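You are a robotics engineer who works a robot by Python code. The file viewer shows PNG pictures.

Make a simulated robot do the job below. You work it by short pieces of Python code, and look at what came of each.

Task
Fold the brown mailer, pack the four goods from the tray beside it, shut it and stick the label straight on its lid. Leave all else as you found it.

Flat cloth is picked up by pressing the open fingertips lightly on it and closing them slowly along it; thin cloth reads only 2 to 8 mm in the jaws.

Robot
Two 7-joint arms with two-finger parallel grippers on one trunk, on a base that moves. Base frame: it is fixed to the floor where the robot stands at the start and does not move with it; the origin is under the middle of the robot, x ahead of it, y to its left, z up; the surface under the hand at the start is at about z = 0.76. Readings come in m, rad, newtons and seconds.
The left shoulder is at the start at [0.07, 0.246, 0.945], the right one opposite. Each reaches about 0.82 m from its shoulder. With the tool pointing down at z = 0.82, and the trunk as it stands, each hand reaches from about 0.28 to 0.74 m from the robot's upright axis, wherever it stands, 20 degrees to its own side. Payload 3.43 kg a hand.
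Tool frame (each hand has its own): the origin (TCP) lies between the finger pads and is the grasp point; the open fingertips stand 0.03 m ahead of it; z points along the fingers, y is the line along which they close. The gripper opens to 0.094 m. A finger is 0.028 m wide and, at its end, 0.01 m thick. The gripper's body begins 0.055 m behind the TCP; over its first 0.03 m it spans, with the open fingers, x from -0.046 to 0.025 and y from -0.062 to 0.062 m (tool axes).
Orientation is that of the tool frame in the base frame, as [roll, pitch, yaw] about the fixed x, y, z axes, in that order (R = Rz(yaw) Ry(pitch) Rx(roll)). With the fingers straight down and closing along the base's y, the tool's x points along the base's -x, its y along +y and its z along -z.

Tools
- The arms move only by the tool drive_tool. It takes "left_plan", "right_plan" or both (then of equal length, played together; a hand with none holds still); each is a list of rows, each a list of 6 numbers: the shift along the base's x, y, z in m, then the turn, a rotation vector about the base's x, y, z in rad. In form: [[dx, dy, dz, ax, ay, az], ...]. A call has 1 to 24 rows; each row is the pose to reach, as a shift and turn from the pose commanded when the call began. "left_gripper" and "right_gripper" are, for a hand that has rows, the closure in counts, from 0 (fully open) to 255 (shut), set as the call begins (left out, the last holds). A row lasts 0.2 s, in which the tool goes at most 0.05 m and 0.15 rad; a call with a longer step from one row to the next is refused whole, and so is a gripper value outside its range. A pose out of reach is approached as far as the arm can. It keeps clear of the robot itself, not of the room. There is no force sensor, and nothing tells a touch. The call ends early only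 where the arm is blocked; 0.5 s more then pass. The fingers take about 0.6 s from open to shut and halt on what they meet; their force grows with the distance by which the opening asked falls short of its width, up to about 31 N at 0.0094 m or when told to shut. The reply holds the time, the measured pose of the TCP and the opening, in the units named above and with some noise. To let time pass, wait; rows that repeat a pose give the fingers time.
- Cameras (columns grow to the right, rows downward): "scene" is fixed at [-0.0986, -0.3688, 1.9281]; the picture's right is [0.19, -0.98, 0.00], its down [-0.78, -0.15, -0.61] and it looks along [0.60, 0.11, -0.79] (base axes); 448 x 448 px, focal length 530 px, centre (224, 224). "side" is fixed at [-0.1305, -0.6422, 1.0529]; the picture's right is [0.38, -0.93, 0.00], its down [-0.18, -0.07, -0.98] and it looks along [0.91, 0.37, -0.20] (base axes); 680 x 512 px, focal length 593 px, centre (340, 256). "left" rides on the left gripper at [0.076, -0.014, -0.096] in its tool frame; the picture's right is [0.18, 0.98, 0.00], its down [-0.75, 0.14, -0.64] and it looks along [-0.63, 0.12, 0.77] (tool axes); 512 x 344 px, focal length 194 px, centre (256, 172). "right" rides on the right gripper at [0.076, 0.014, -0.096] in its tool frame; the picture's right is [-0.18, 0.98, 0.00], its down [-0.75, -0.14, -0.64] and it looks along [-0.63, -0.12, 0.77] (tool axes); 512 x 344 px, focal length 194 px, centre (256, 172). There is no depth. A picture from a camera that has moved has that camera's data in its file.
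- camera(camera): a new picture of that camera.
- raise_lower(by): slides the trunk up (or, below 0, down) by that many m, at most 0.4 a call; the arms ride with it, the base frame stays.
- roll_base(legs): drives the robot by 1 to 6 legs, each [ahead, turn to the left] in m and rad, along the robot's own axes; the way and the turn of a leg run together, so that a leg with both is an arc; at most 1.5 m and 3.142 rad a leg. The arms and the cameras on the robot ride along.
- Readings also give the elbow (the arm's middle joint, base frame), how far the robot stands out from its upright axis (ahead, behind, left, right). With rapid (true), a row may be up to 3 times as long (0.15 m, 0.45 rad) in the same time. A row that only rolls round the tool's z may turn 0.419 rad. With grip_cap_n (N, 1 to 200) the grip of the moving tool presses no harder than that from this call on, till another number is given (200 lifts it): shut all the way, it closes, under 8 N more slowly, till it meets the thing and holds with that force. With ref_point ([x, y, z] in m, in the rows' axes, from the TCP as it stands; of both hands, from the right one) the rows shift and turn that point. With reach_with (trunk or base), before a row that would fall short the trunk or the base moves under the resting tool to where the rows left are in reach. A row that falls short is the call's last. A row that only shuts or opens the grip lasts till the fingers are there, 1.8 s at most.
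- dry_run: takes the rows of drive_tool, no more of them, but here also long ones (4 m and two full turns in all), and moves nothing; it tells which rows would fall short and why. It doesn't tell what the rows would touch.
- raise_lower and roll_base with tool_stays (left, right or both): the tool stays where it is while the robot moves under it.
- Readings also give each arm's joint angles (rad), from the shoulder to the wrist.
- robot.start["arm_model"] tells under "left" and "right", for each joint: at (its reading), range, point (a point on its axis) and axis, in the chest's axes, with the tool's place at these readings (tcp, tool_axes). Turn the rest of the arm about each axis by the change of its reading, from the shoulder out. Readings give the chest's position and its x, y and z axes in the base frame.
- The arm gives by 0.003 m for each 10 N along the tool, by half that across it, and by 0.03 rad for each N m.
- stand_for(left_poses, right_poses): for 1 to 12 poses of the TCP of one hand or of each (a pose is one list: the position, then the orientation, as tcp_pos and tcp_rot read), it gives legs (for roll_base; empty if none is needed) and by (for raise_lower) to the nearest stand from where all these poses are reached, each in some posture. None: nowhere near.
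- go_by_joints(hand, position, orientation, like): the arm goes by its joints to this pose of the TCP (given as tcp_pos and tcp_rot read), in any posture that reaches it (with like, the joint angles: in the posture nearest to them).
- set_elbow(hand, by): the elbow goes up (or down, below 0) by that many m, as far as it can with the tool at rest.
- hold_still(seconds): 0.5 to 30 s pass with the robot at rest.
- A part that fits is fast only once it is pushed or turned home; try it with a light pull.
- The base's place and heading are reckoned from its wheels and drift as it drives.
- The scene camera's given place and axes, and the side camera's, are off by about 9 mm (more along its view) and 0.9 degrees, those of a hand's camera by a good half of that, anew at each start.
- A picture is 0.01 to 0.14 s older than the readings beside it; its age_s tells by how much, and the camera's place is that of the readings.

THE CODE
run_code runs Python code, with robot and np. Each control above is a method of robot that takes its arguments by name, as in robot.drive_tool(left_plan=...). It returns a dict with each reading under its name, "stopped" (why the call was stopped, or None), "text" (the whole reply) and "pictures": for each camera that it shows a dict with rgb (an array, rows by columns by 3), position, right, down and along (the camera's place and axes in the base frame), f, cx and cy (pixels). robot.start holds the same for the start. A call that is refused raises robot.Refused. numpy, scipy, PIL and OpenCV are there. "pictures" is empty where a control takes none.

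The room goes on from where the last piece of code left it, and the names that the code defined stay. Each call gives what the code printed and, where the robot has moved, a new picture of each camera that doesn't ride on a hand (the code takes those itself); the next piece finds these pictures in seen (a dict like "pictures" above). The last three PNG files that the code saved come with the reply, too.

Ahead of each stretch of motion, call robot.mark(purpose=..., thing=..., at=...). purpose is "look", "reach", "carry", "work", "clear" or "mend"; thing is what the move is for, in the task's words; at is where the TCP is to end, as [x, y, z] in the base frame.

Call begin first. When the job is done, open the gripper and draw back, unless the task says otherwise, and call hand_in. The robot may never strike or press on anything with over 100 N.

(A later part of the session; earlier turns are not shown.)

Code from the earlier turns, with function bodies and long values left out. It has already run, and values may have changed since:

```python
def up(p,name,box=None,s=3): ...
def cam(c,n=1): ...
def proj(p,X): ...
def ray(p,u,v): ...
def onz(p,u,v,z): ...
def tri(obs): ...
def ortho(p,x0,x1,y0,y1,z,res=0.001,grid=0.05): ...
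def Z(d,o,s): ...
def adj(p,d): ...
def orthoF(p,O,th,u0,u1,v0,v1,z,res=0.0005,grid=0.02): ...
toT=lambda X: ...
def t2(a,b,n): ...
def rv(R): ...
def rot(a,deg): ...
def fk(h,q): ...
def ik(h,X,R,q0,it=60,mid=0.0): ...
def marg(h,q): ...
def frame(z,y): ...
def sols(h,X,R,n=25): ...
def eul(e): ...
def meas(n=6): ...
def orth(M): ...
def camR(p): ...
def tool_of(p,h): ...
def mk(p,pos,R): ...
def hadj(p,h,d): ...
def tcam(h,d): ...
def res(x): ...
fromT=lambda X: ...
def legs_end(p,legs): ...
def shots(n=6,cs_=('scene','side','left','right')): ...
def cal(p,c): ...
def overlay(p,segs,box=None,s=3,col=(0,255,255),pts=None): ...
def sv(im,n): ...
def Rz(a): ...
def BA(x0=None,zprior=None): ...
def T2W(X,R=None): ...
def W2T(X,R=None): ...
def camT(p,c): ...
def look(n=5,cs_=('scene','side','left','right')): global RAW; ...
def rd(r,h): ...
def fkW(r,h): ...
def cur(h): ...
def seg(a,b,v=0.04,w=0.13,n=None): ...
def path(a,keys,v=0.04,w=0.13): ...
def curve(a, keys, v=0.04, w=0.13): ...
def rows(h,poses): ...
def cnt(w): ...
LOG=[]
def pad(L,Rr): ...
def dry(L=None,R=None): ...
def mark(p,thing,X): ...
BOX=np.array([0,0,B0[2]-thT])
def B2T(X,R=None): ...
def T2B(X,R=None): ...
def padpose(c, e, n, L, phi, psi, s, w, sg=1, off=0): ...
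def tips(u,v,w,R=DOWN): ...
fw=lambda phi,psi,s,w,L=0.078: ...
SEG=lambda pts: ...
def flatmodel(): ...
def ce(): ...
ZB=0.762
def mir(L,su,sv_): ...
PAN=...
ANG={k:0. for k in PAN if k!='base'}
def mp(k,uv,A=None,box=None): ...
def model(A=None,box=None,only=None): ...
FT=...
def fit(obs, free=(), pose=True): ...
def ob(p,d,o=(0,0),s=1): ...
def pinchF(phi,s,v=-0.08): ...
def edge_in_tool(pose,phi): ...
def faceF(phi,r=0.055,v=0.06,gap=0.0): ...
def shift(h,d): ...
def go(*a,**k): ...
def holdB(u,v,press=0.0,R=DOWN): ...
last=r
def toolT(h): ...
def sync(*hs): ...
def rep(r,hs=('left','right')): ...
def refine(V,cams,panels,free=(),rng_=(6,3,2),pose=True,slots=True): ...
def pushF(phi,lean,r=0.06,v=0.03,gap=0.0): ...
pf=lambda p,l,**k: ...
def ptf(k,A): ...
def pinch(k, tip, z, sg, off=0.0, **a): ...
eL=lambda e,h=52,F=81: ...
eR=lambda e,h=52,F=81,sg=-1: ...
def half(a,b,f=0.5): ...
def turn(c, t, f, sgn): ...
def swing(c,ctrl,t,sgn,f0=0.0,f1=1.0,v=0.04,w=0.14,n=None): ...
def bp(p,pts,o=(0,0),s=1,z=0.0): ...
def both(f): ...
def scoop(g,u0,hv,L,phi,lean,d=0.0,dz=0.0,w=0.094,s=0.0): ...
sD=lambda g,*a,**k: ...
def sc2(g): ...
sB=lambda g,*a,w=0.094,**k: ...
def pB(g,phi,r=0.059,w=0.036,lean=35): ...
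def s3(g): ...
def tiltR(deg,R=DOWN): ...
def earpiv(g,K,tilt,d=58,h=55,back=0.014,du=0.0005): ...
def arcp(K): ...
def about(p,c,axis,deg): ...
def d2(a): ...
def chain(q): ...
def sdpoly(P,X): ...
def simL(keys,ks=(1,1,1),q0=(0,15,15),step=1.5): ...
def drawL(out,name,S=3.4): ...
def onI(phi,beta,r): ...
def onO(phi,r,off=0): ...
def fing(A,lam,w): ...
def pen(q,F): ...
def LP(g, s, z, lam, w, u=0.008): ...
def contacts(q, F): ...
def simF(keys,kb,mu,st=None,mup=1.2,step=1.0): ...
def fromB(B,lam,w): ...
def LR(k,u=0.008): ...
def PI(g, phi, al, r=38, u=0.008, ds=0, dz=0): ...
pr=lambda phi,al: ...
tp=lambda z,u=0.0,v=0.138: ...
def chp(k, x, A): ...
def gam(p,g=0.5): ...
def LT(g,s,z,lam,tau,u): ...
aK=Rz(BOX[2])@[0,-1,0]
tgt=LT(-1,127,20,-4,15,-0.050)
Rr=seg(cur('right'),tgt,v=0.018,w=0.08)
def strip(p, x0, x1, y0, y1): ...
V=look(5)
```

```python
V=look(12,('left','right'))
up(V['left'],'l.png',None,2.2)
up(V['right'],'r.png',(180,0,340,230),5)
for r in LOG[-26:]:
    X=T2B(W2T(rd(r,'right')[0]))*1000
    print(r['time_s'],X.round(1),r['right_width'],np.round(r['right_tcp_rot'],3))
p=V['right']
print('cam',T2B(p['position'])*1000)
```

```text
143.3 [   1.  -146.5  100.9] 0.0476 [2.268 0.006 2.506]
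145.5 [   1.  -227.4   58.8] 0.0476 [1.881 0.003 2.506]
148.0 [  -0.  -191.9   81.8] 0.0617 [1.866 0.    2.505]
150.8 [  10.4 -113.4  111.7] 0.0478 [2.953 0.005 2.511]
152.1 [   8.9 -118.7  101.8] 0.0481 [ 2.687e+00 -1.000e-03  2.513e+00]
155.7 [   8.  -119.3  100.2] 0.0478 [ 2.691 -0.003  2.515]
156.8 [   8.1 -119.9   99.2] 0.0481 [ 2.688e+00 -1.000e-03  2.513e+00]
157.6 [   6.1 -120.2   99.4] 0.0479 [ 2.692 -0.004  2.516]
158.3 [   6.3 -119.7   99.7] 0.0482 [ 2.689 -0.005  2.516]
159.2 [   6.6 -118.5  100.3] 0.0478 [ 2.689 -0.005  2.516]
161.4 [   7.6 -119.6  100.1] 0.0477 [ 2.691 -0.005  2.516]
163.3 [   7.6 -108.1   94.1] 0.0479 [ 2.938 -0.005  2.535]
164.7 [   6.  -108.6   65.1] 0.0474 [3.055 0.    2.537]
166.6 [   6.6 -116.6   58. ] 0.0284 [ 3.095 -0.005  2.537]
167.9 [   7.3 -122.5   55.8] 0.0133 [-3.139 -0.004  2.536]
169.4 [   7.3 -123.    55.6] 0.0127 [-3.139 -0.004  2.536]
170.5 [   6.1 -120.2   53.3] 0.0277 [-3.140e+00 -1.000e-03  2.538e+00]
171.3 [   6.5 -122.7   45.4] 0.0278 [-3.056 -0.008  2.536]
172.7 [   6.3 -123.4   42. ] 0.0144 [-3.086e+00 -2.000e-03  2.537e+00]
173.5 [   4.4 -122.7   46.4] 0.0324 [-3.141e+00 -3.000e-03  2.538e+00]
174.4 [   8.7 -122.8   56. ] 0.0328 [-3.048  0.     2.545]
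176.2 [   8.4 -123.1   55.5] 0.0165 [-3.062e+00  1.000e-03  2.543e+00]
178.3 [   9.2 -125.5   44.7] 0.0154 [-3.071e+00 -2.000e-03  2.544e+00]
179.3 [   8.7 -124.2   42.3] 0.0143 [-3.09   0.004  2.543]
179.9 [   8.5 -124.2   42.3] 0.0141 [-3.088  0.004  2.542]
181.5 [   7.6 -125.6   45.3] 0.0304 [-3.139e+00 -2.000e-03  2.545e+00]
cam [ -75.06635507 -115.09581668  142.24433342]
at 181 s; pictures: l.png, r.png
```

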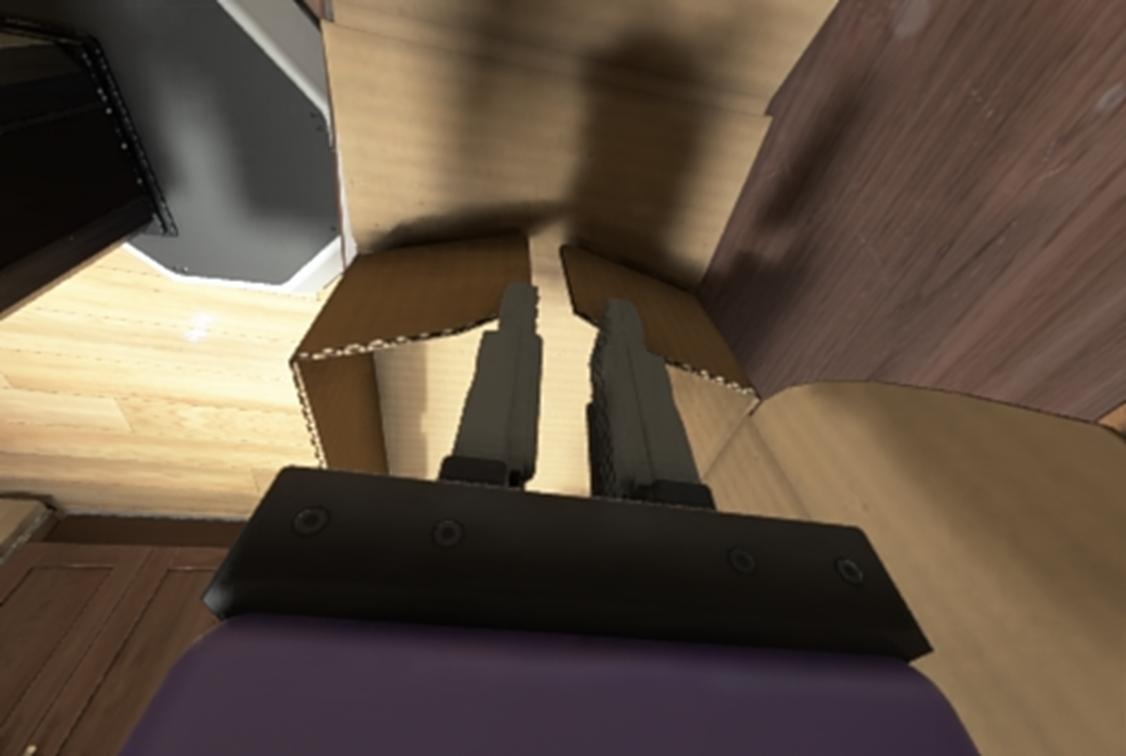

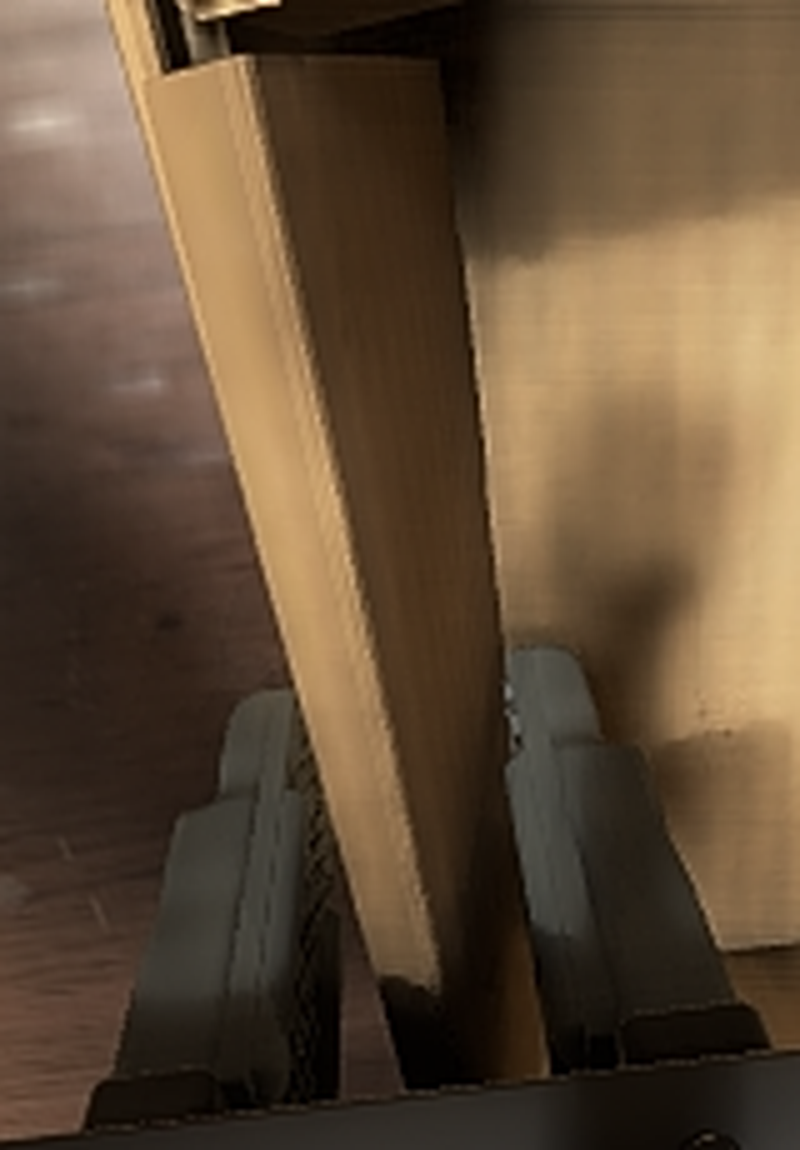

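```python
p=V['right']
Z=lambda x,y,z:(T2B(onz(p,180+x/5-0.4,y/5-0.4,ZB+z/1000))*1000).round(1)
for nm,x,y,z in [('foot front',438,60,3),('foot',460,230,1),('foot',488,480,3),('foot',504,640,3),('tip pad',508,655,14),('br out',148,78,80),('br in',255,57,79),('br in2',437,980,79),('br out2',378,978,80),('outer tip',292,692,14)]: print(nm,Z(x,y,z))
up(gam(V['right'],0.5),'r.png',(240,0,310,150),8)
```

```text
foot front [ -73.6 -109.8    3. ]
foot [ -57.2 -109.3    1. ]
foot [ -27.3 -109.3    3. ]
foot [  -2.3 -109.5    3. ]
tip pad [  -5.5 -109.6   14. ]
br out [ -76.3 -127.1   80. ]
br in [ -76.2 -121.7   79. ]
br in2 [  -8.  -122.2   79. ]
br out2 [ -10.3 -127.5   80. ]
outer tip [  -5.1 -142.2   14. ]
at 181 s; pictures: r.png
```

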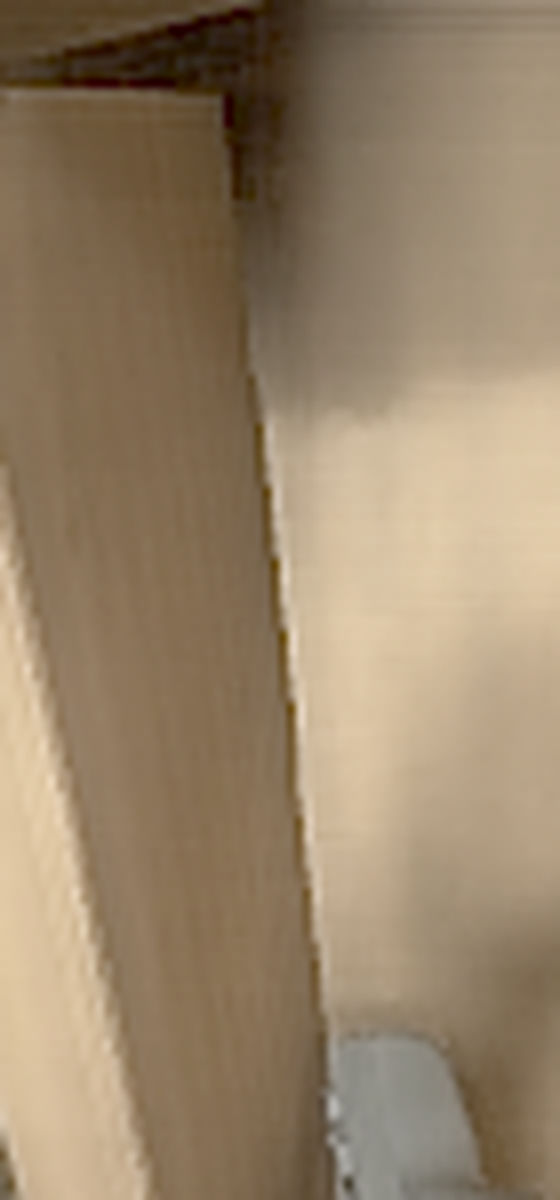

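```python
P1=LT(-1,127,20,-4,16,-0.048); P2=LT(-1,127,11,-4,16,-0.048)
Rr=seg(cur('right'),P1,v=0.02,w=0.08)+seg(P1,P2,v=0.005)
mark('work','side wall of the mailer: press its tabs home',P2[0])
go(R=Rr)
V=look(5)
up(V['side'],'d.png',(40,100,300,360),4); up(V['right'],'r.png',(150,0,370,240),4.5)
print(strip(V['side'],114,120,274,292))
```

```text
t 183.0 chest z 1.1947
left: B[  1.2 138.1  95.3] err[-3.2  1.7  3.6] rd[-2.9 -0.8  4.3] deg[-0.1 -0.4  0.4] w=0.0214 q=[1.95, 0.55, 0.67, 1.92, -1.32, -0.92, -0.08] elb=[-0.21  0.37  1.27]
right: B[ -40.9 -126.4   36.7] err[-1.1 -1.6 -3.1] rd[-0.5  0.5 -2.7] deg[-0.1 -0.1 -0. ] w=0.0304 q=[1.94, -0.12, 0.35, 1.61, -0.22, -0.81, 0.86] elb=[-0.14 -0.21  1.27]
(np.float64(279.98), np.float64(284.55), np.float64(4.58))
at 183 s; pictures: scene, side, d.png, r.png
```

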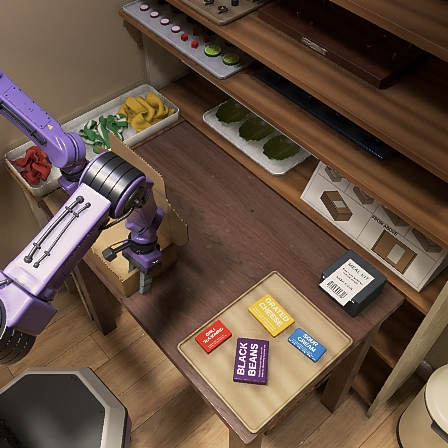

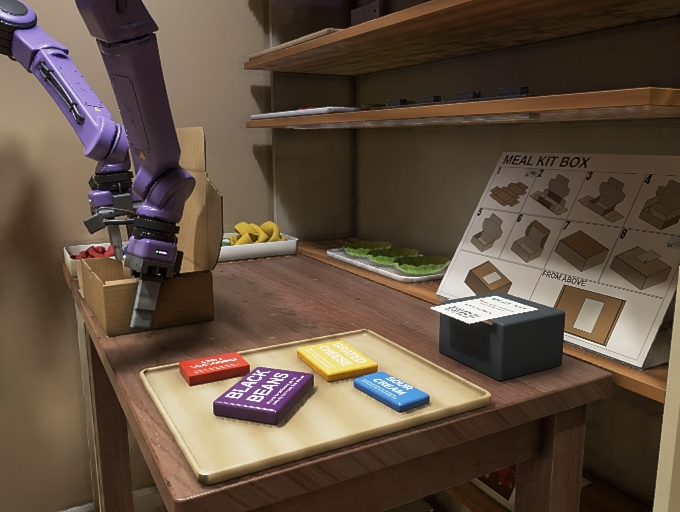

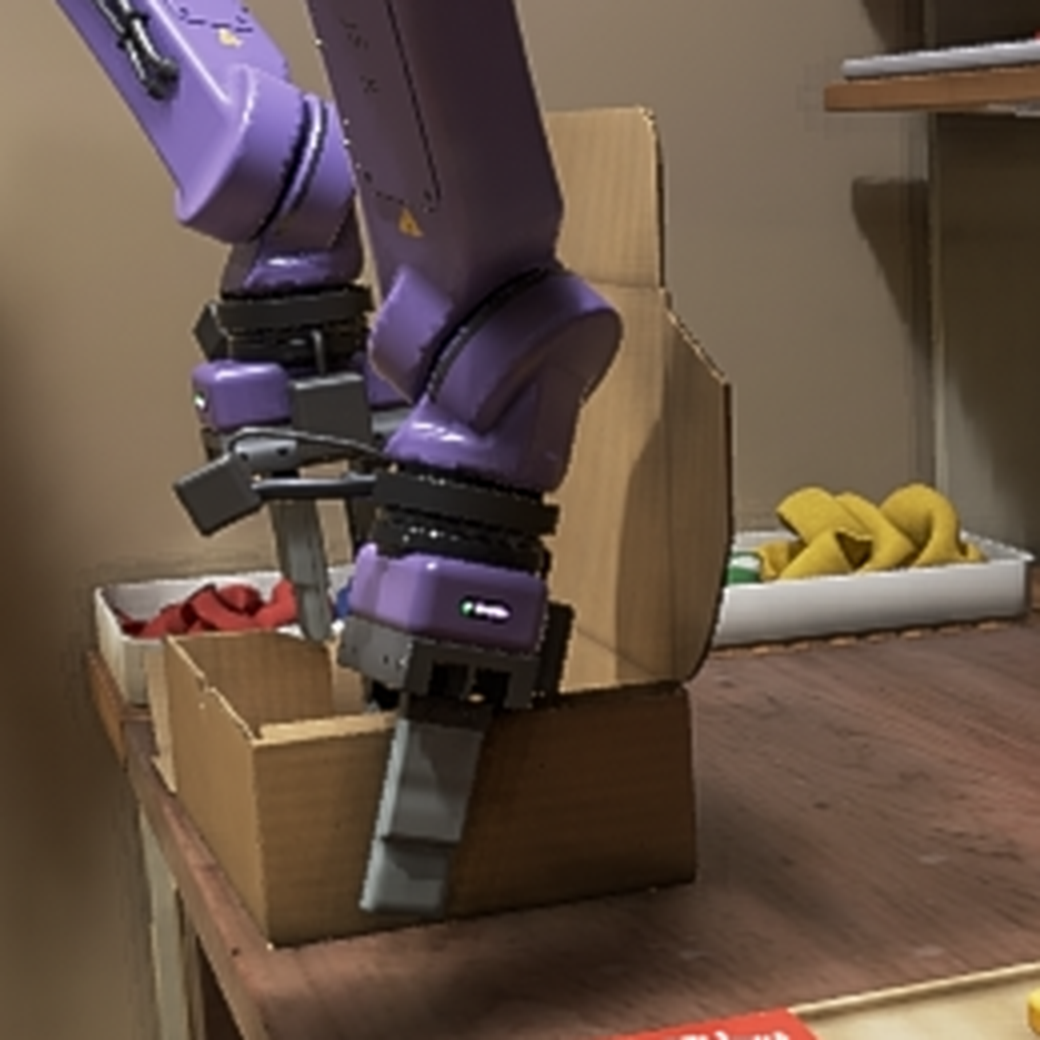

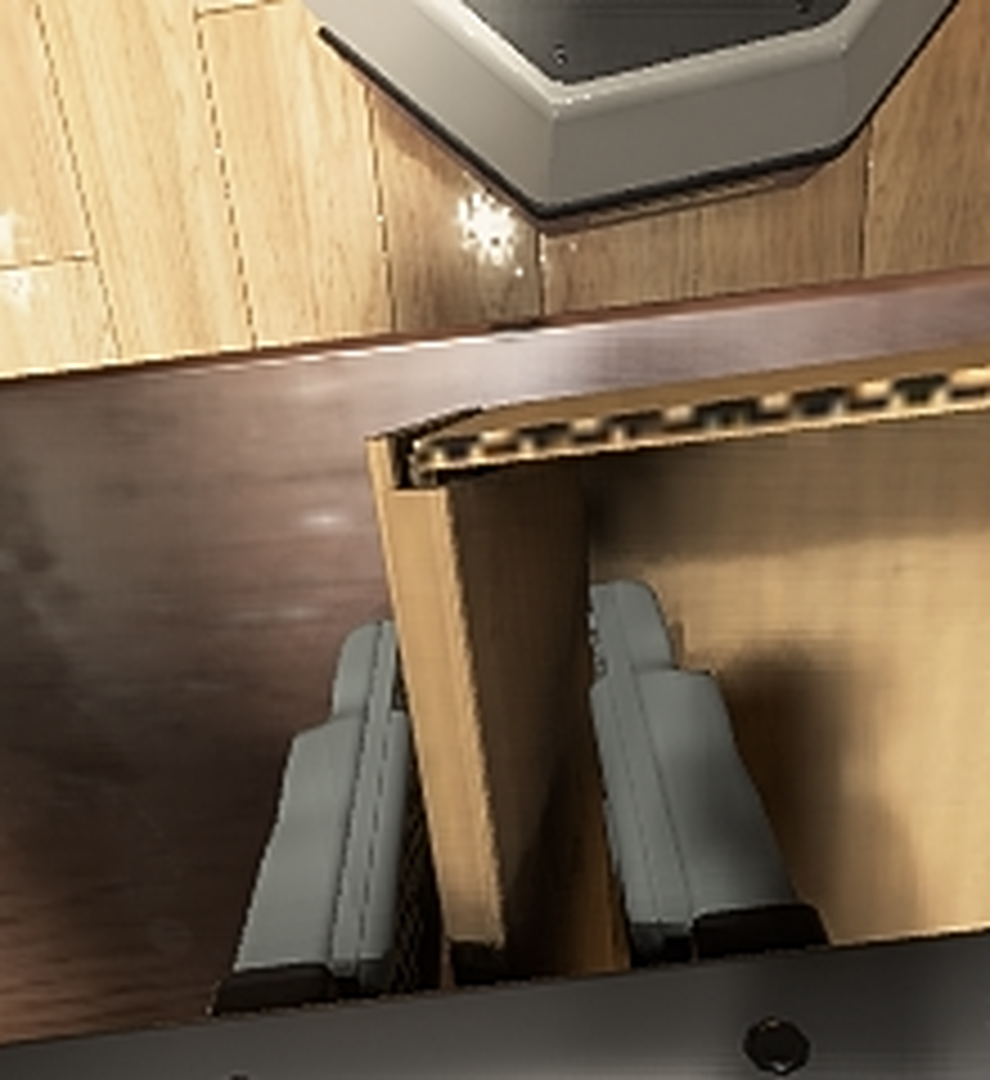

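```python
pA=p; V=look(16,('right',)); pB=V['right']
up(pA,'a.png',(200,0,240,30),24); up(pB,'b.png',(226,92,266,122),24)
for q in (pA,pB):
    print(T2B(q['position'])*1000)
    for s,z in [(127.5,80),(121.5,80),(121.5,82.2)]:
        print(s,z,proj(q,B2T([-0.0765,-s/1000,z/1000])).round(2))
```

```text
[ -75.06635507 -115.09581668  142.24433342]
127.5 80 [207.32  14.65]
121.5 80 [230.6    9.07]
121.5 82.2 [229.62   9.01]
[ -94.17801833 -109.27571561  153.46782978]
127.5 80 [239.38 139.21]
121.5 80 [254.29 137.33]
121.5 82.2 [253.56 138.82]
at 183 s; pictures: a.png, b.png
```

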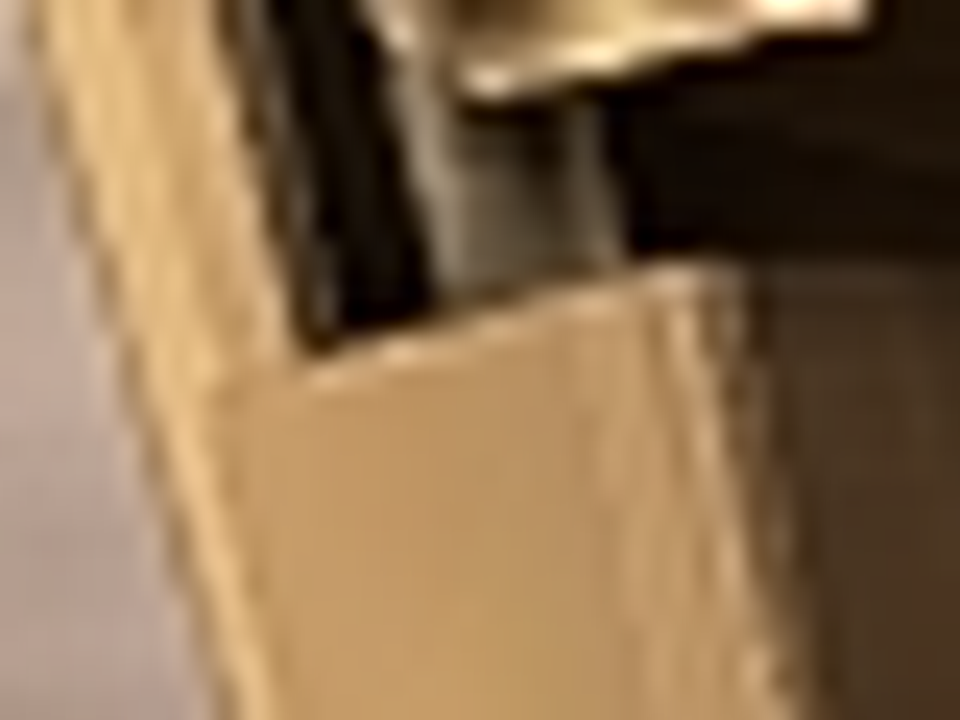

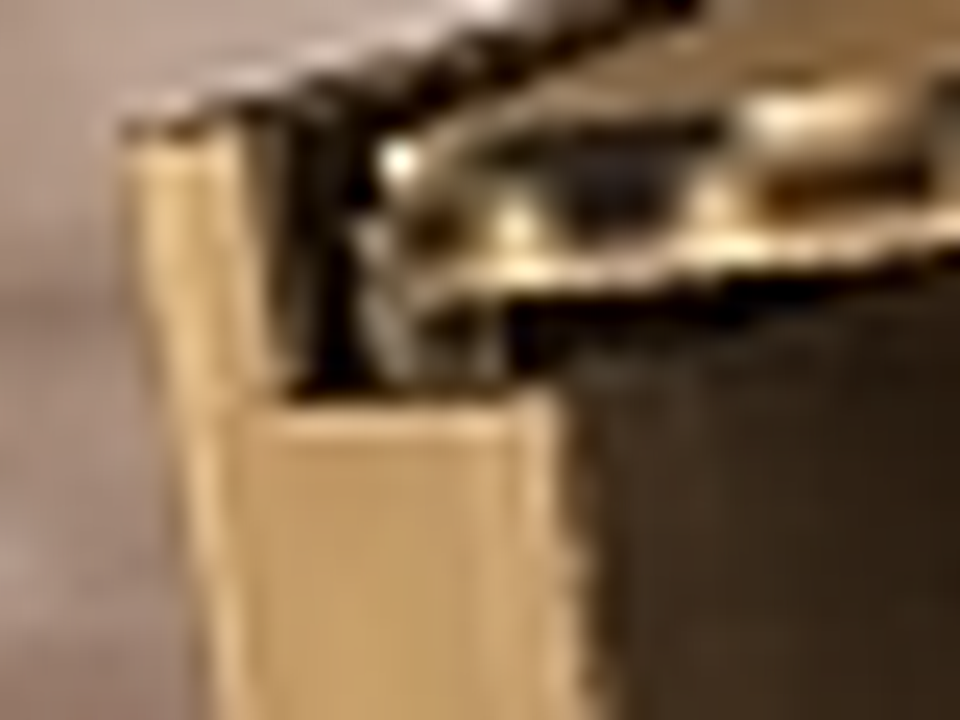

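```python
V=look(8)
p=V['right']
Z=lambda x,y,z:(T2B(onz(p,150+x/4.5-0.5,y/4.5-0.5,ZB+z/1000))*1000).round(1)
for nm,x,y,z in [('outer top front',367,440,79),('br out',381,490,79),('br in',449,488,79),('br out2',446,940,79),('br in2',503,945,79),('Fwall in top',420,472,76.8),('Fwall in top2',985,408,76.8),('foot',585,480,3),('foot',589,580,3),('tip pad',590,587,8)]: print(nm,Z(x,y,z))
print(list(FT.keys())); print(PAN.keys())
overlay(V['side'],model(ANG,BOX),(40,100,300,360),4)
```

```text
outer top front [ -92.1 -127.8   79. ]
br out [ -88.1 -127.5   79. ]
br in [ -87.5 -121.8   79. ]
br out2 [ -43.1 -129.7   79. ]
br in2 [ -42.  -123.9   79. ]
Fwall in top [ -88.9 -124.4   76.8]
Fwall in top2 [-87.1 -79.9  76.8]
foot [ -78.6 -112.1    3. ]
foot [ -62.3 -113.1    3. ]
tip pad [ -62.2 -112.9    8. ]
['s1', 's2', 's3', 's4', 'l1', 'l2', 'l3', 'l4']
dict_keys(['base', 'F', 'K', 'lid', 'tuck', 'eFL', 'eKL', 'dL', 'oL', 'bL', 'iL', 'eFR', 'eKR', 'dR', 'oR', 'bR', 'iR'])
at 183 s; pictures: none, as the robot has not moved
```

```python
c=B2T([-0.0062,-0.005,0]); BOX[:2]=c[:2]; BOX[2]-=np.radians(2.5); print(BOX)
print(aK)
aK=np.array([-np.sin(BOX[2]),np.cos(BOX[2]),0])*np.sign(aK[1]); print(aK)
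print(T2B(cur('right')[0])*1000, T2B(LT(-1,124.3,11,-4,16,-0.0365)[0])*1000, np.degrees(rv(LT(-1,124.3,11,-4,16,-0.0365)[1]@cur('right')[1].T)))
```

```text
[-0.05392417  0.01412432  0.01116595]
[ 0.05477175 -0.9984989   0.        ]
[ 0.01116571 -0.99993766 -0.        ]
[ -28.28880613 -121.25665565   39.76760332] [ -28.25102249 -122.20730579   39.76760332] [ 4.41622918e-16 -5.54444192e-15 -2.50000000e+00]
at 183 s; pictures: none, as the robot has not moved
```

```python
Q=lambda z,lam=-4,s=124.3:LT(-1,s,z,lam,16,-0.0365)
go(R=seg(cur('right'),Q(5),n=3))
V=look(6)
up(V['side'],'d.png',(100,240,220,345),8); up(V['right'],'r.png',(210,80,330,240),6)
print(strip(V['side'],108,114,274,292))
```

```text
t 183.9 chest z 1.1953
left: B[  1.7 143.3  96.1] err[-2.6  1.7  4.4] rd[-1.3  0.6  4.9] deg[-0.2 -0.6  0.4] w=0.0214 q=[1.95, 0.55, 0.67, 1.92, -1.32, -0.92, -0.08] elb=[-0.21  0.37  1.27]
right: B[ -29.  -119.8   35.6] err[-0.8  2.4  1.8] rd[0.8 1.3 1.7] deg[-0.3 -0.6  0.8] w=0.0304 q=[1.94, -0.13, 0.34, 1.6, -0.21, -0.79, 0.88] elb=[-0.14 -0.21  1.27]
(np.float64(280.81), np.float64(285.47), np.float64(4.66))
at 184 s; pictures: scene, side, d.png, r.png
```

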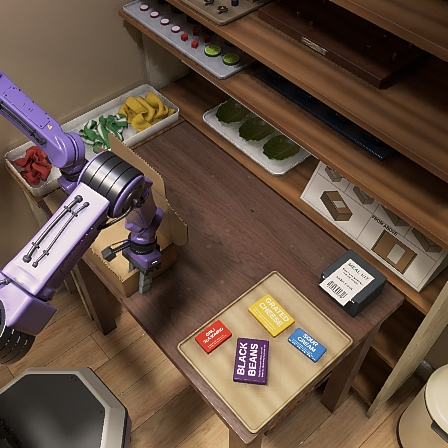

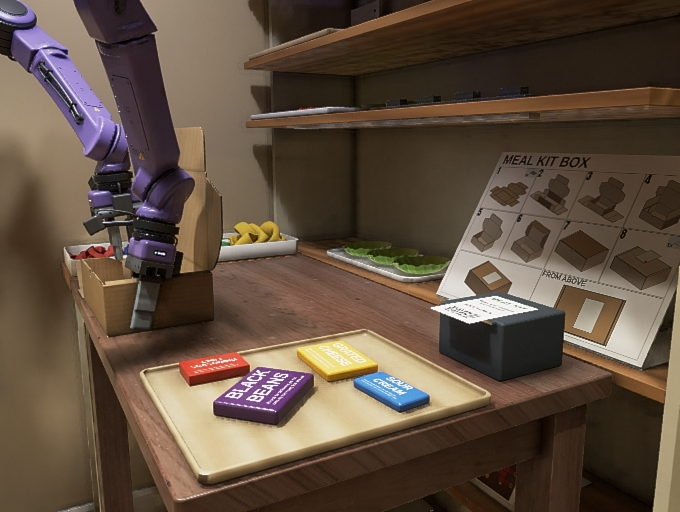

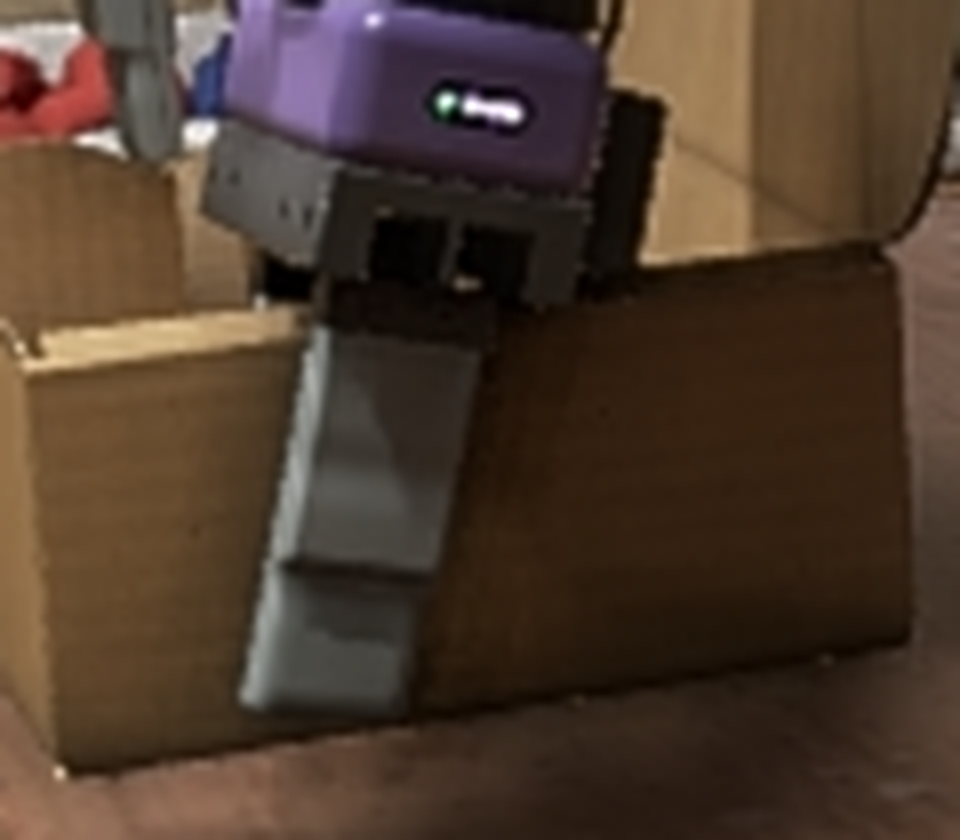

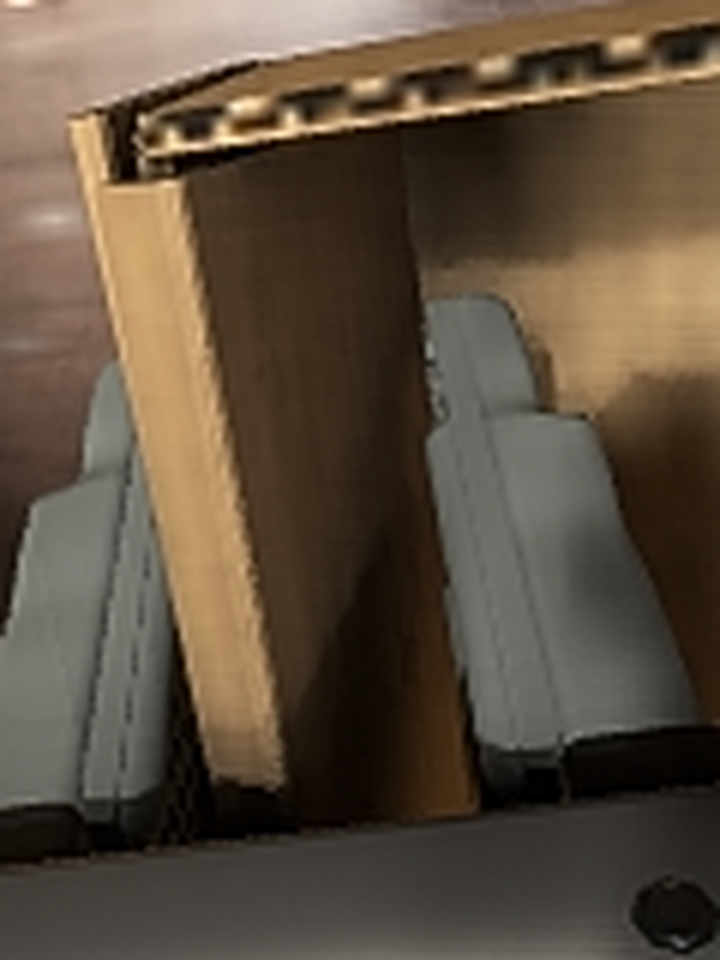

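```python
go(R=seg(cur('right'),Q(5,-4,127.5),n=2),rw=0,grip_cap_n=7.5)
V=look(6)
up(V['side'],'d.png',(100,240,220,345),8); up(V['right'],'r.png',(210,80,330,240),6)
print(strip(V['side'],108,114,274,292))
```

```text
t 185.1 chest z 1.1951
left: B[  1.5 143.1  96. ] err[-2.8  1.5  4.3] rd[-1.6  0.4  4.8] deg[-0.2 -0.6  0.4] w=0.0216 q=[1.95, 0.55, 0.67, 1.92, -1.32, -0.92, -0.08] elb=[-0.21  0.37  1.27]
right: B[ -27.9 -122.7   34.3] err[0.3 2.7 0.5] rd[1.2 1.3 2. ] deg[-0.3 -0.9  0.9] w=0.0182 q=[1.94, -0.12, 0.33, 1.61, -0.22, -0.78, 0.88] elb=[-0.14 -0.21  1.28]
(np.float64(281.27), np.float64(285.7), np.float64(4.43))
at 185 s; pictures: scene, side, d.png, r.png
```

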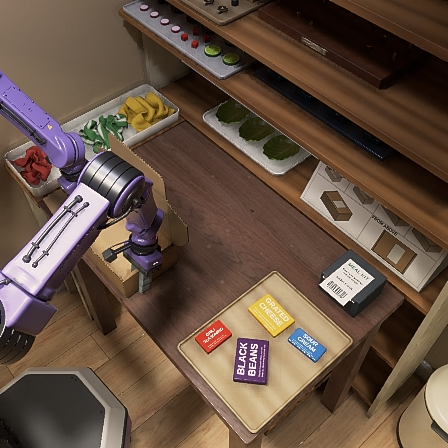

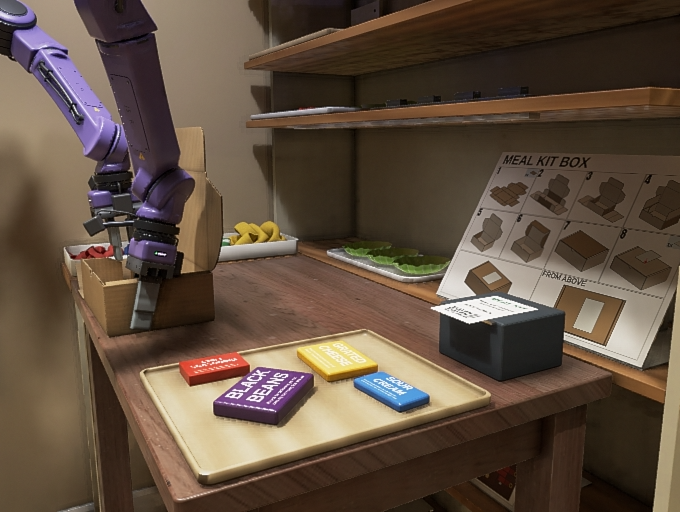

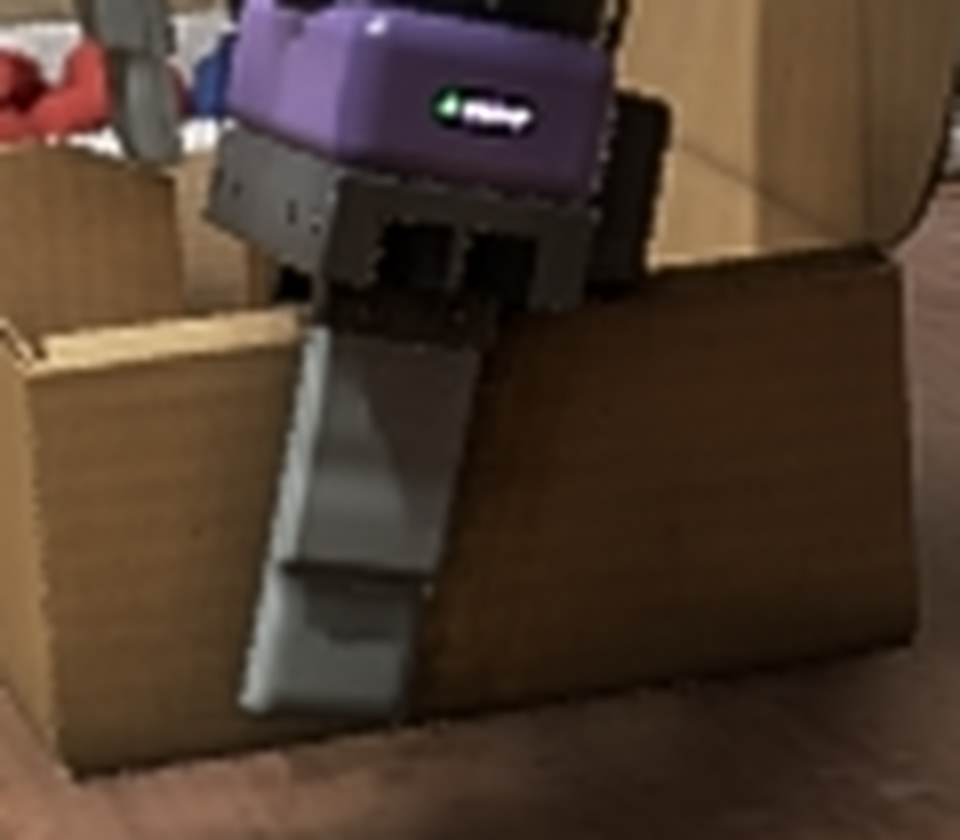

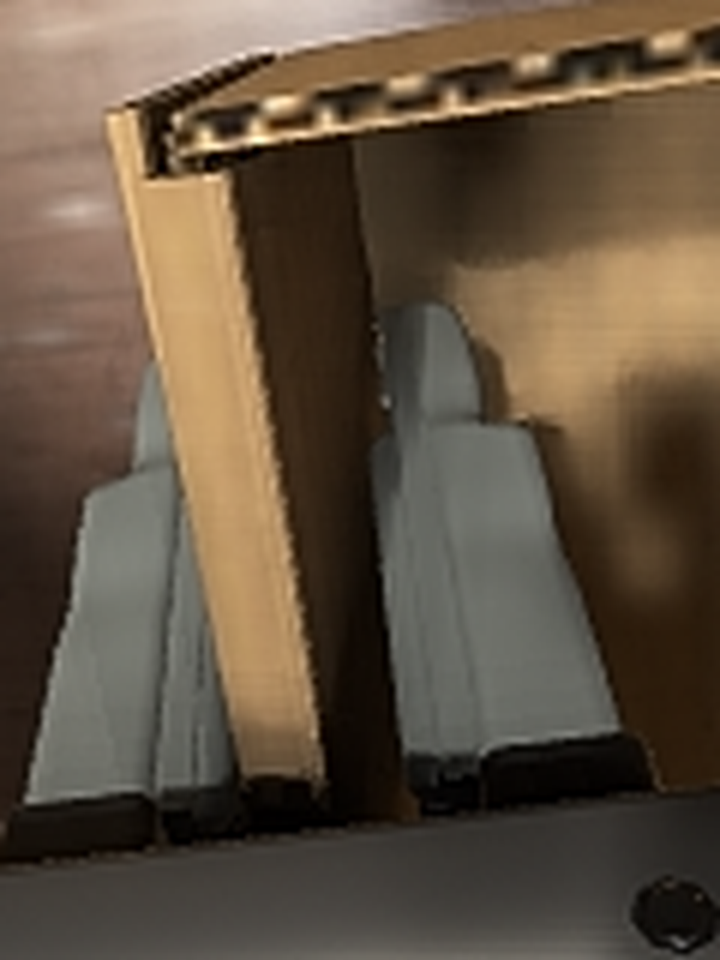

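```python
go(R=seg(cur('right'),Q(1,-4,128.5),n=3),rw=0,grip_cap_n=15)
V=look(6)
up(V['side'],'d.png',(100,240,220,345),8); up(V['right'],'r.png',(210,80,330,240),6)
print(strip(V['side'],108,114,274,292))
```

```text
t 185.9 chest z 1.1957
left: B[  1.3 143.2  96. ] err[-3.   1.6  4.4] rd[-1.6  0.5  4.8] deg[-0.2 -0.6  0.4] w=0.0212 q=[1.95, 0.55, 0.67, 1.92, -1.32, -0.92, -0.08] elb=[-0.21  0.37  1.27]
right: B[ -27.8 -123.6   34.6] err[0.4 2.8 4.8] rd[1.3 1.7 5.8] deg[ 0.5 -1.   0.5] w=0.0153 q=[1.94, -0.11, 0.34, 1.61, -0.22, -0.77, 0.86] elb=[-0.14 -0.21  1.27]
(np.float64(281.45), np.float64(285.7), np.float64(4.25))
at 186 s; pictures: scene, side, d.png, r.png
```

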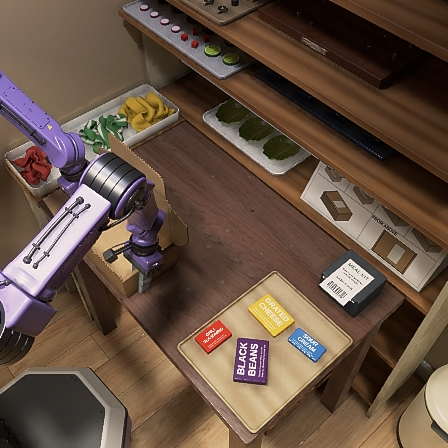

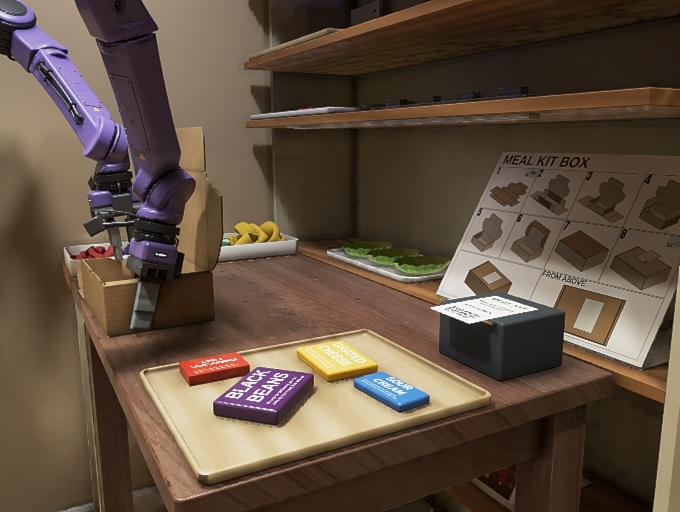

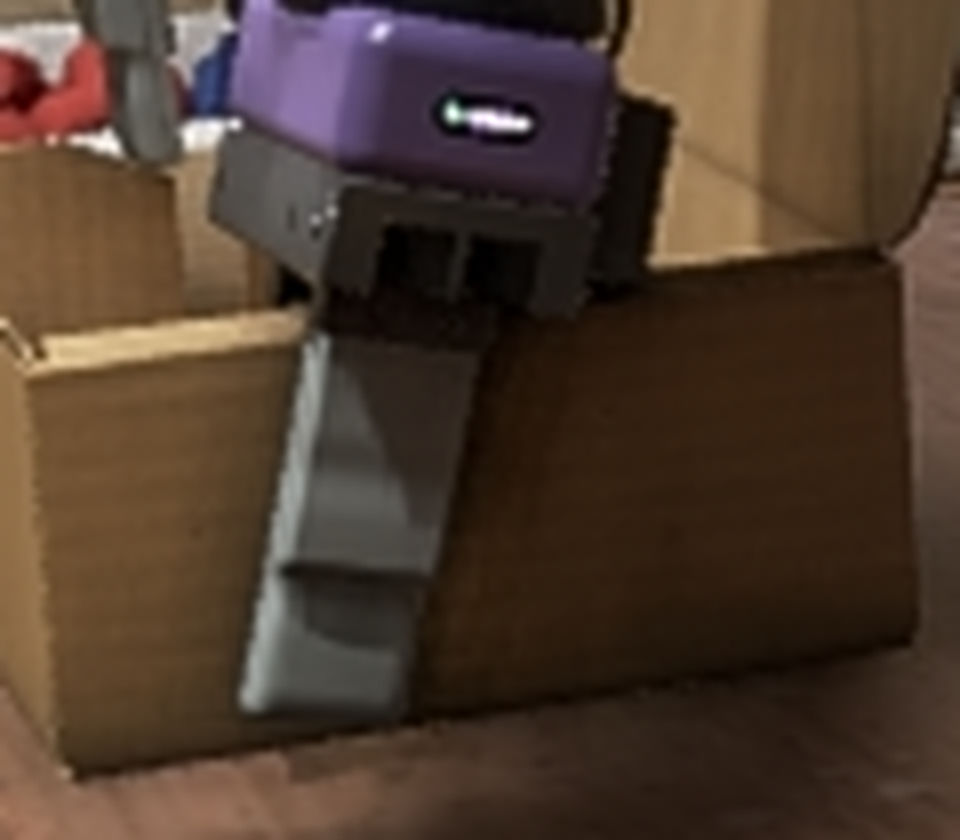

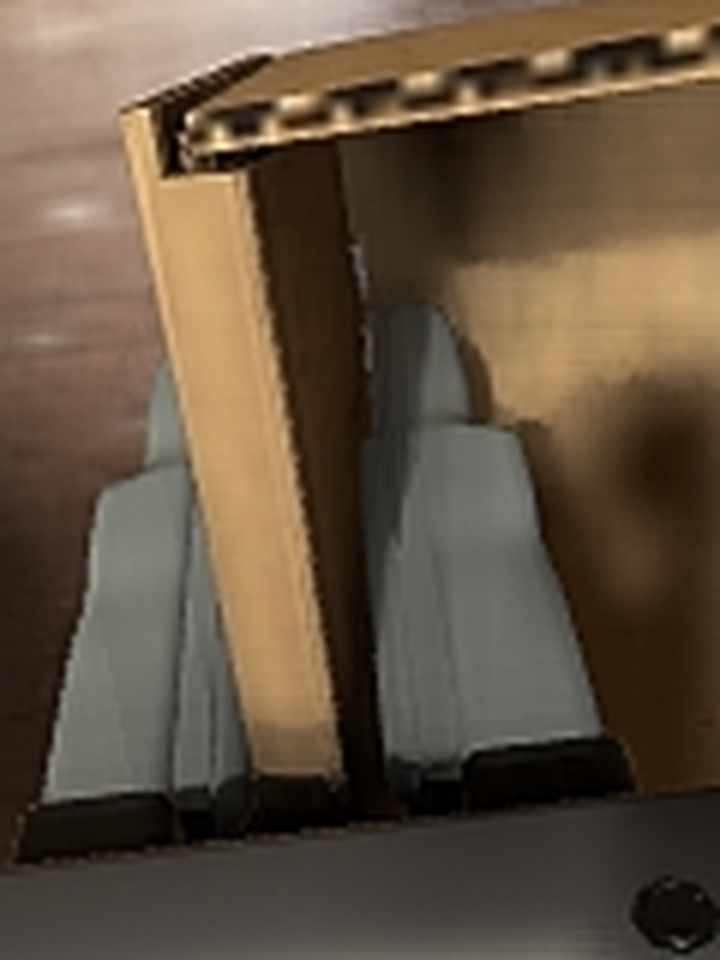

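```python
go(R=seg(cur('right'),Q(-5,-6.5,131),n=4)+[Q(-5,-6.5,131)],rw=0,grip_cap_n=200)
V=look(6)
up(V['side'],'d.png',(100,240,220,345),8); up(V['right'],'r.png',(210,80,330,240),6)
print(strip(V['side'],108,114,274,292))
```

```text
t 186.9 chest z 1.1959
left: B[  0.  144.8  95.5] err[-4.3  3.1  3.8] rd[-2.5  0.3  2.9] deg[-0.2 -0.7  0.3] w=0.0212 q=[1.95, 0.55, 0.67, 1.92, -1.33, -0.92, -0.08] elb=[-0.21  0.37  1.27]
right: B[ -27.9 -124.4   35.2] err[ 0.4  3.2 11.6] rd[ 0.4  2.  11.5] deg[ 2.9 -1.2 -0.6] w=0.0149 q=[1.94, -0.11, 0.33, 1.61, -0.21, -0.77, 0.87] elb=[-0.14 -0.21  1.27]
(np.float64(281.53), np.float64(285.69), np.float64(4.16))
at 187 s; pictures: scene, side, d.png, r.png
```

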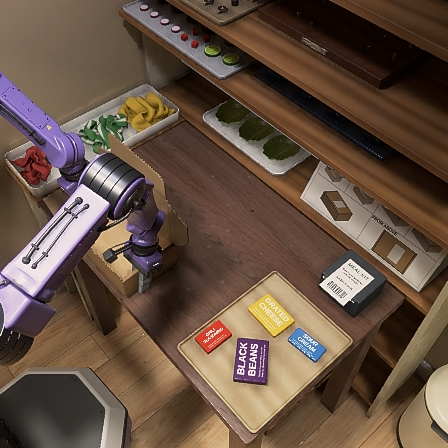

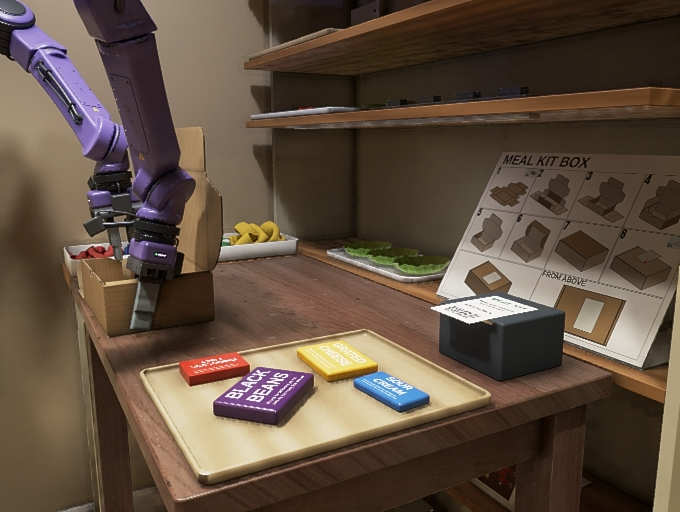

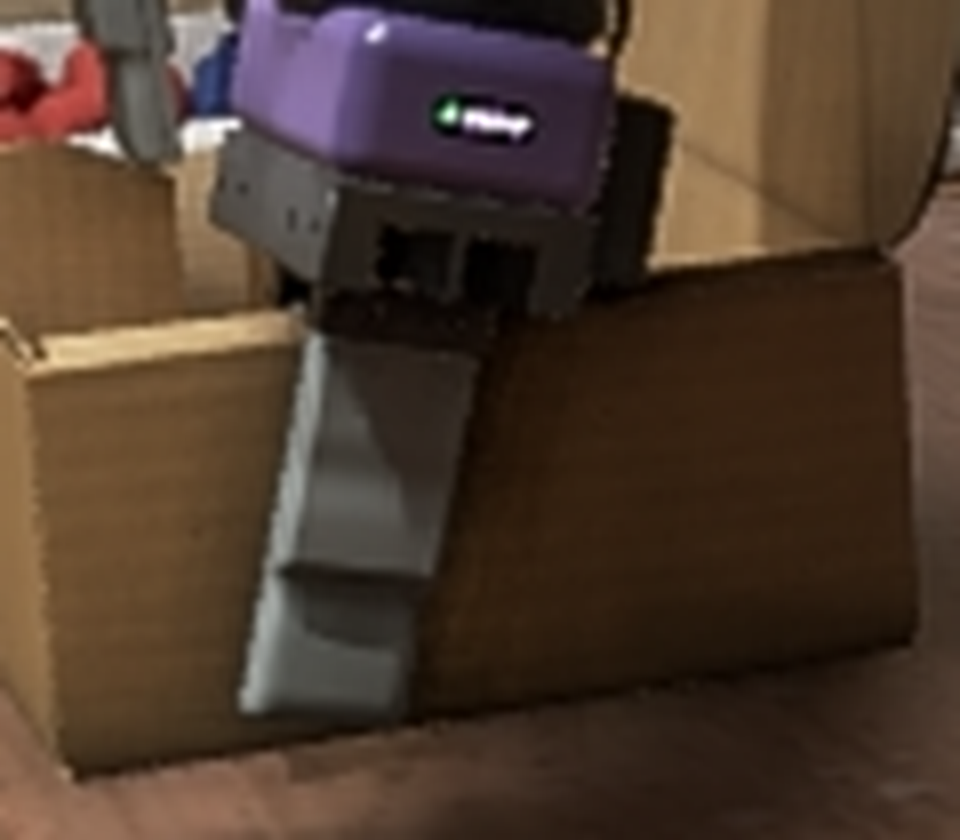

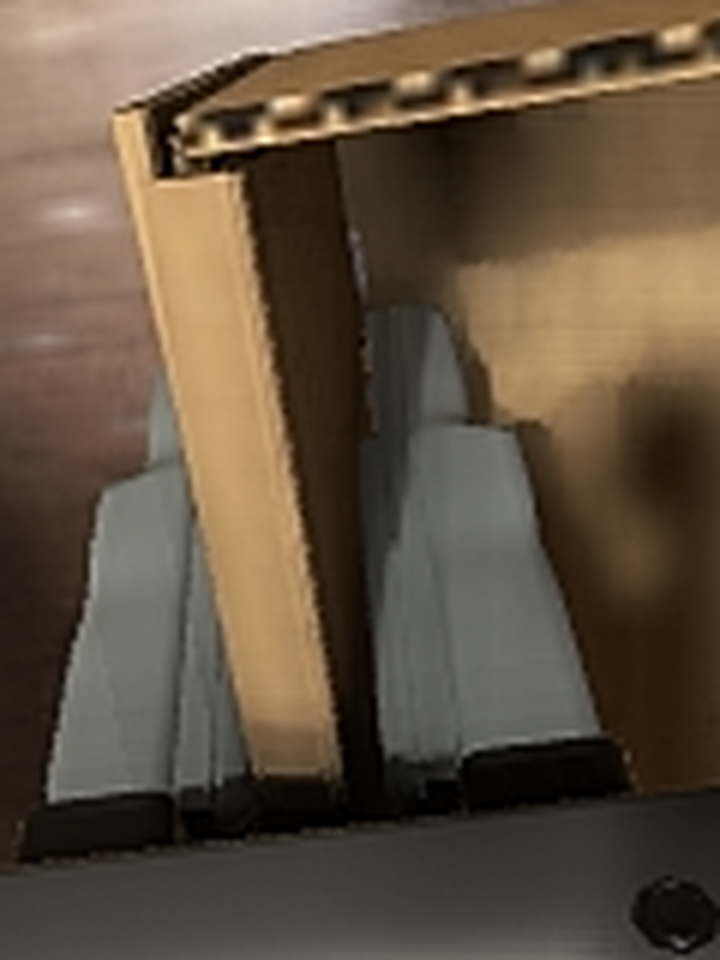

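```python
go(R=seg(cur('right'),Q(7,-3.5,126.5),n=3),quiet=True)
go(R=[Q(7,-3.5,126.5)],rw=0.030 if cnt(0.030)!=cnt(0) and cnt(0.030)<230 else 30)
V=look(6)
up(V['side'],'d.png',(100,240,220,345),8); up(V['right'],'r.png',(210,80,330,240),6)
print(strip(V['side'],108,114,274,292))
```

```text
t 188.4 chest z 1.1959
left: B[  1.2 142.8  96.4] err[-3.1  1.2  4.7] rd[-2.9 -0.3  4.6] deg[-0.3 -0.3  0.4] w=0.0211 q=[1.95, 0.55, 0.67, 1.92, -1.32, -0.92, -0.08] elb=[-0.21  0.37  1.27]
right: B[ -28.7 -125.9   35. ] err[-0.4 -1.2 -0.8] rd[-1.2 -0.9  0.1] deg[ 0.3 -0.5  0.1] w=0.0298 q=[1.94, -0.1, 0.34, 1.62, -0.21, -0.77, 0.86] elb=[-0.14 -0.22  1.27]
(np.float64(281.41), np.float64(285.69), np.float64(4.28))
at 188 s; pictures: scene, side, d.png, r.png
```

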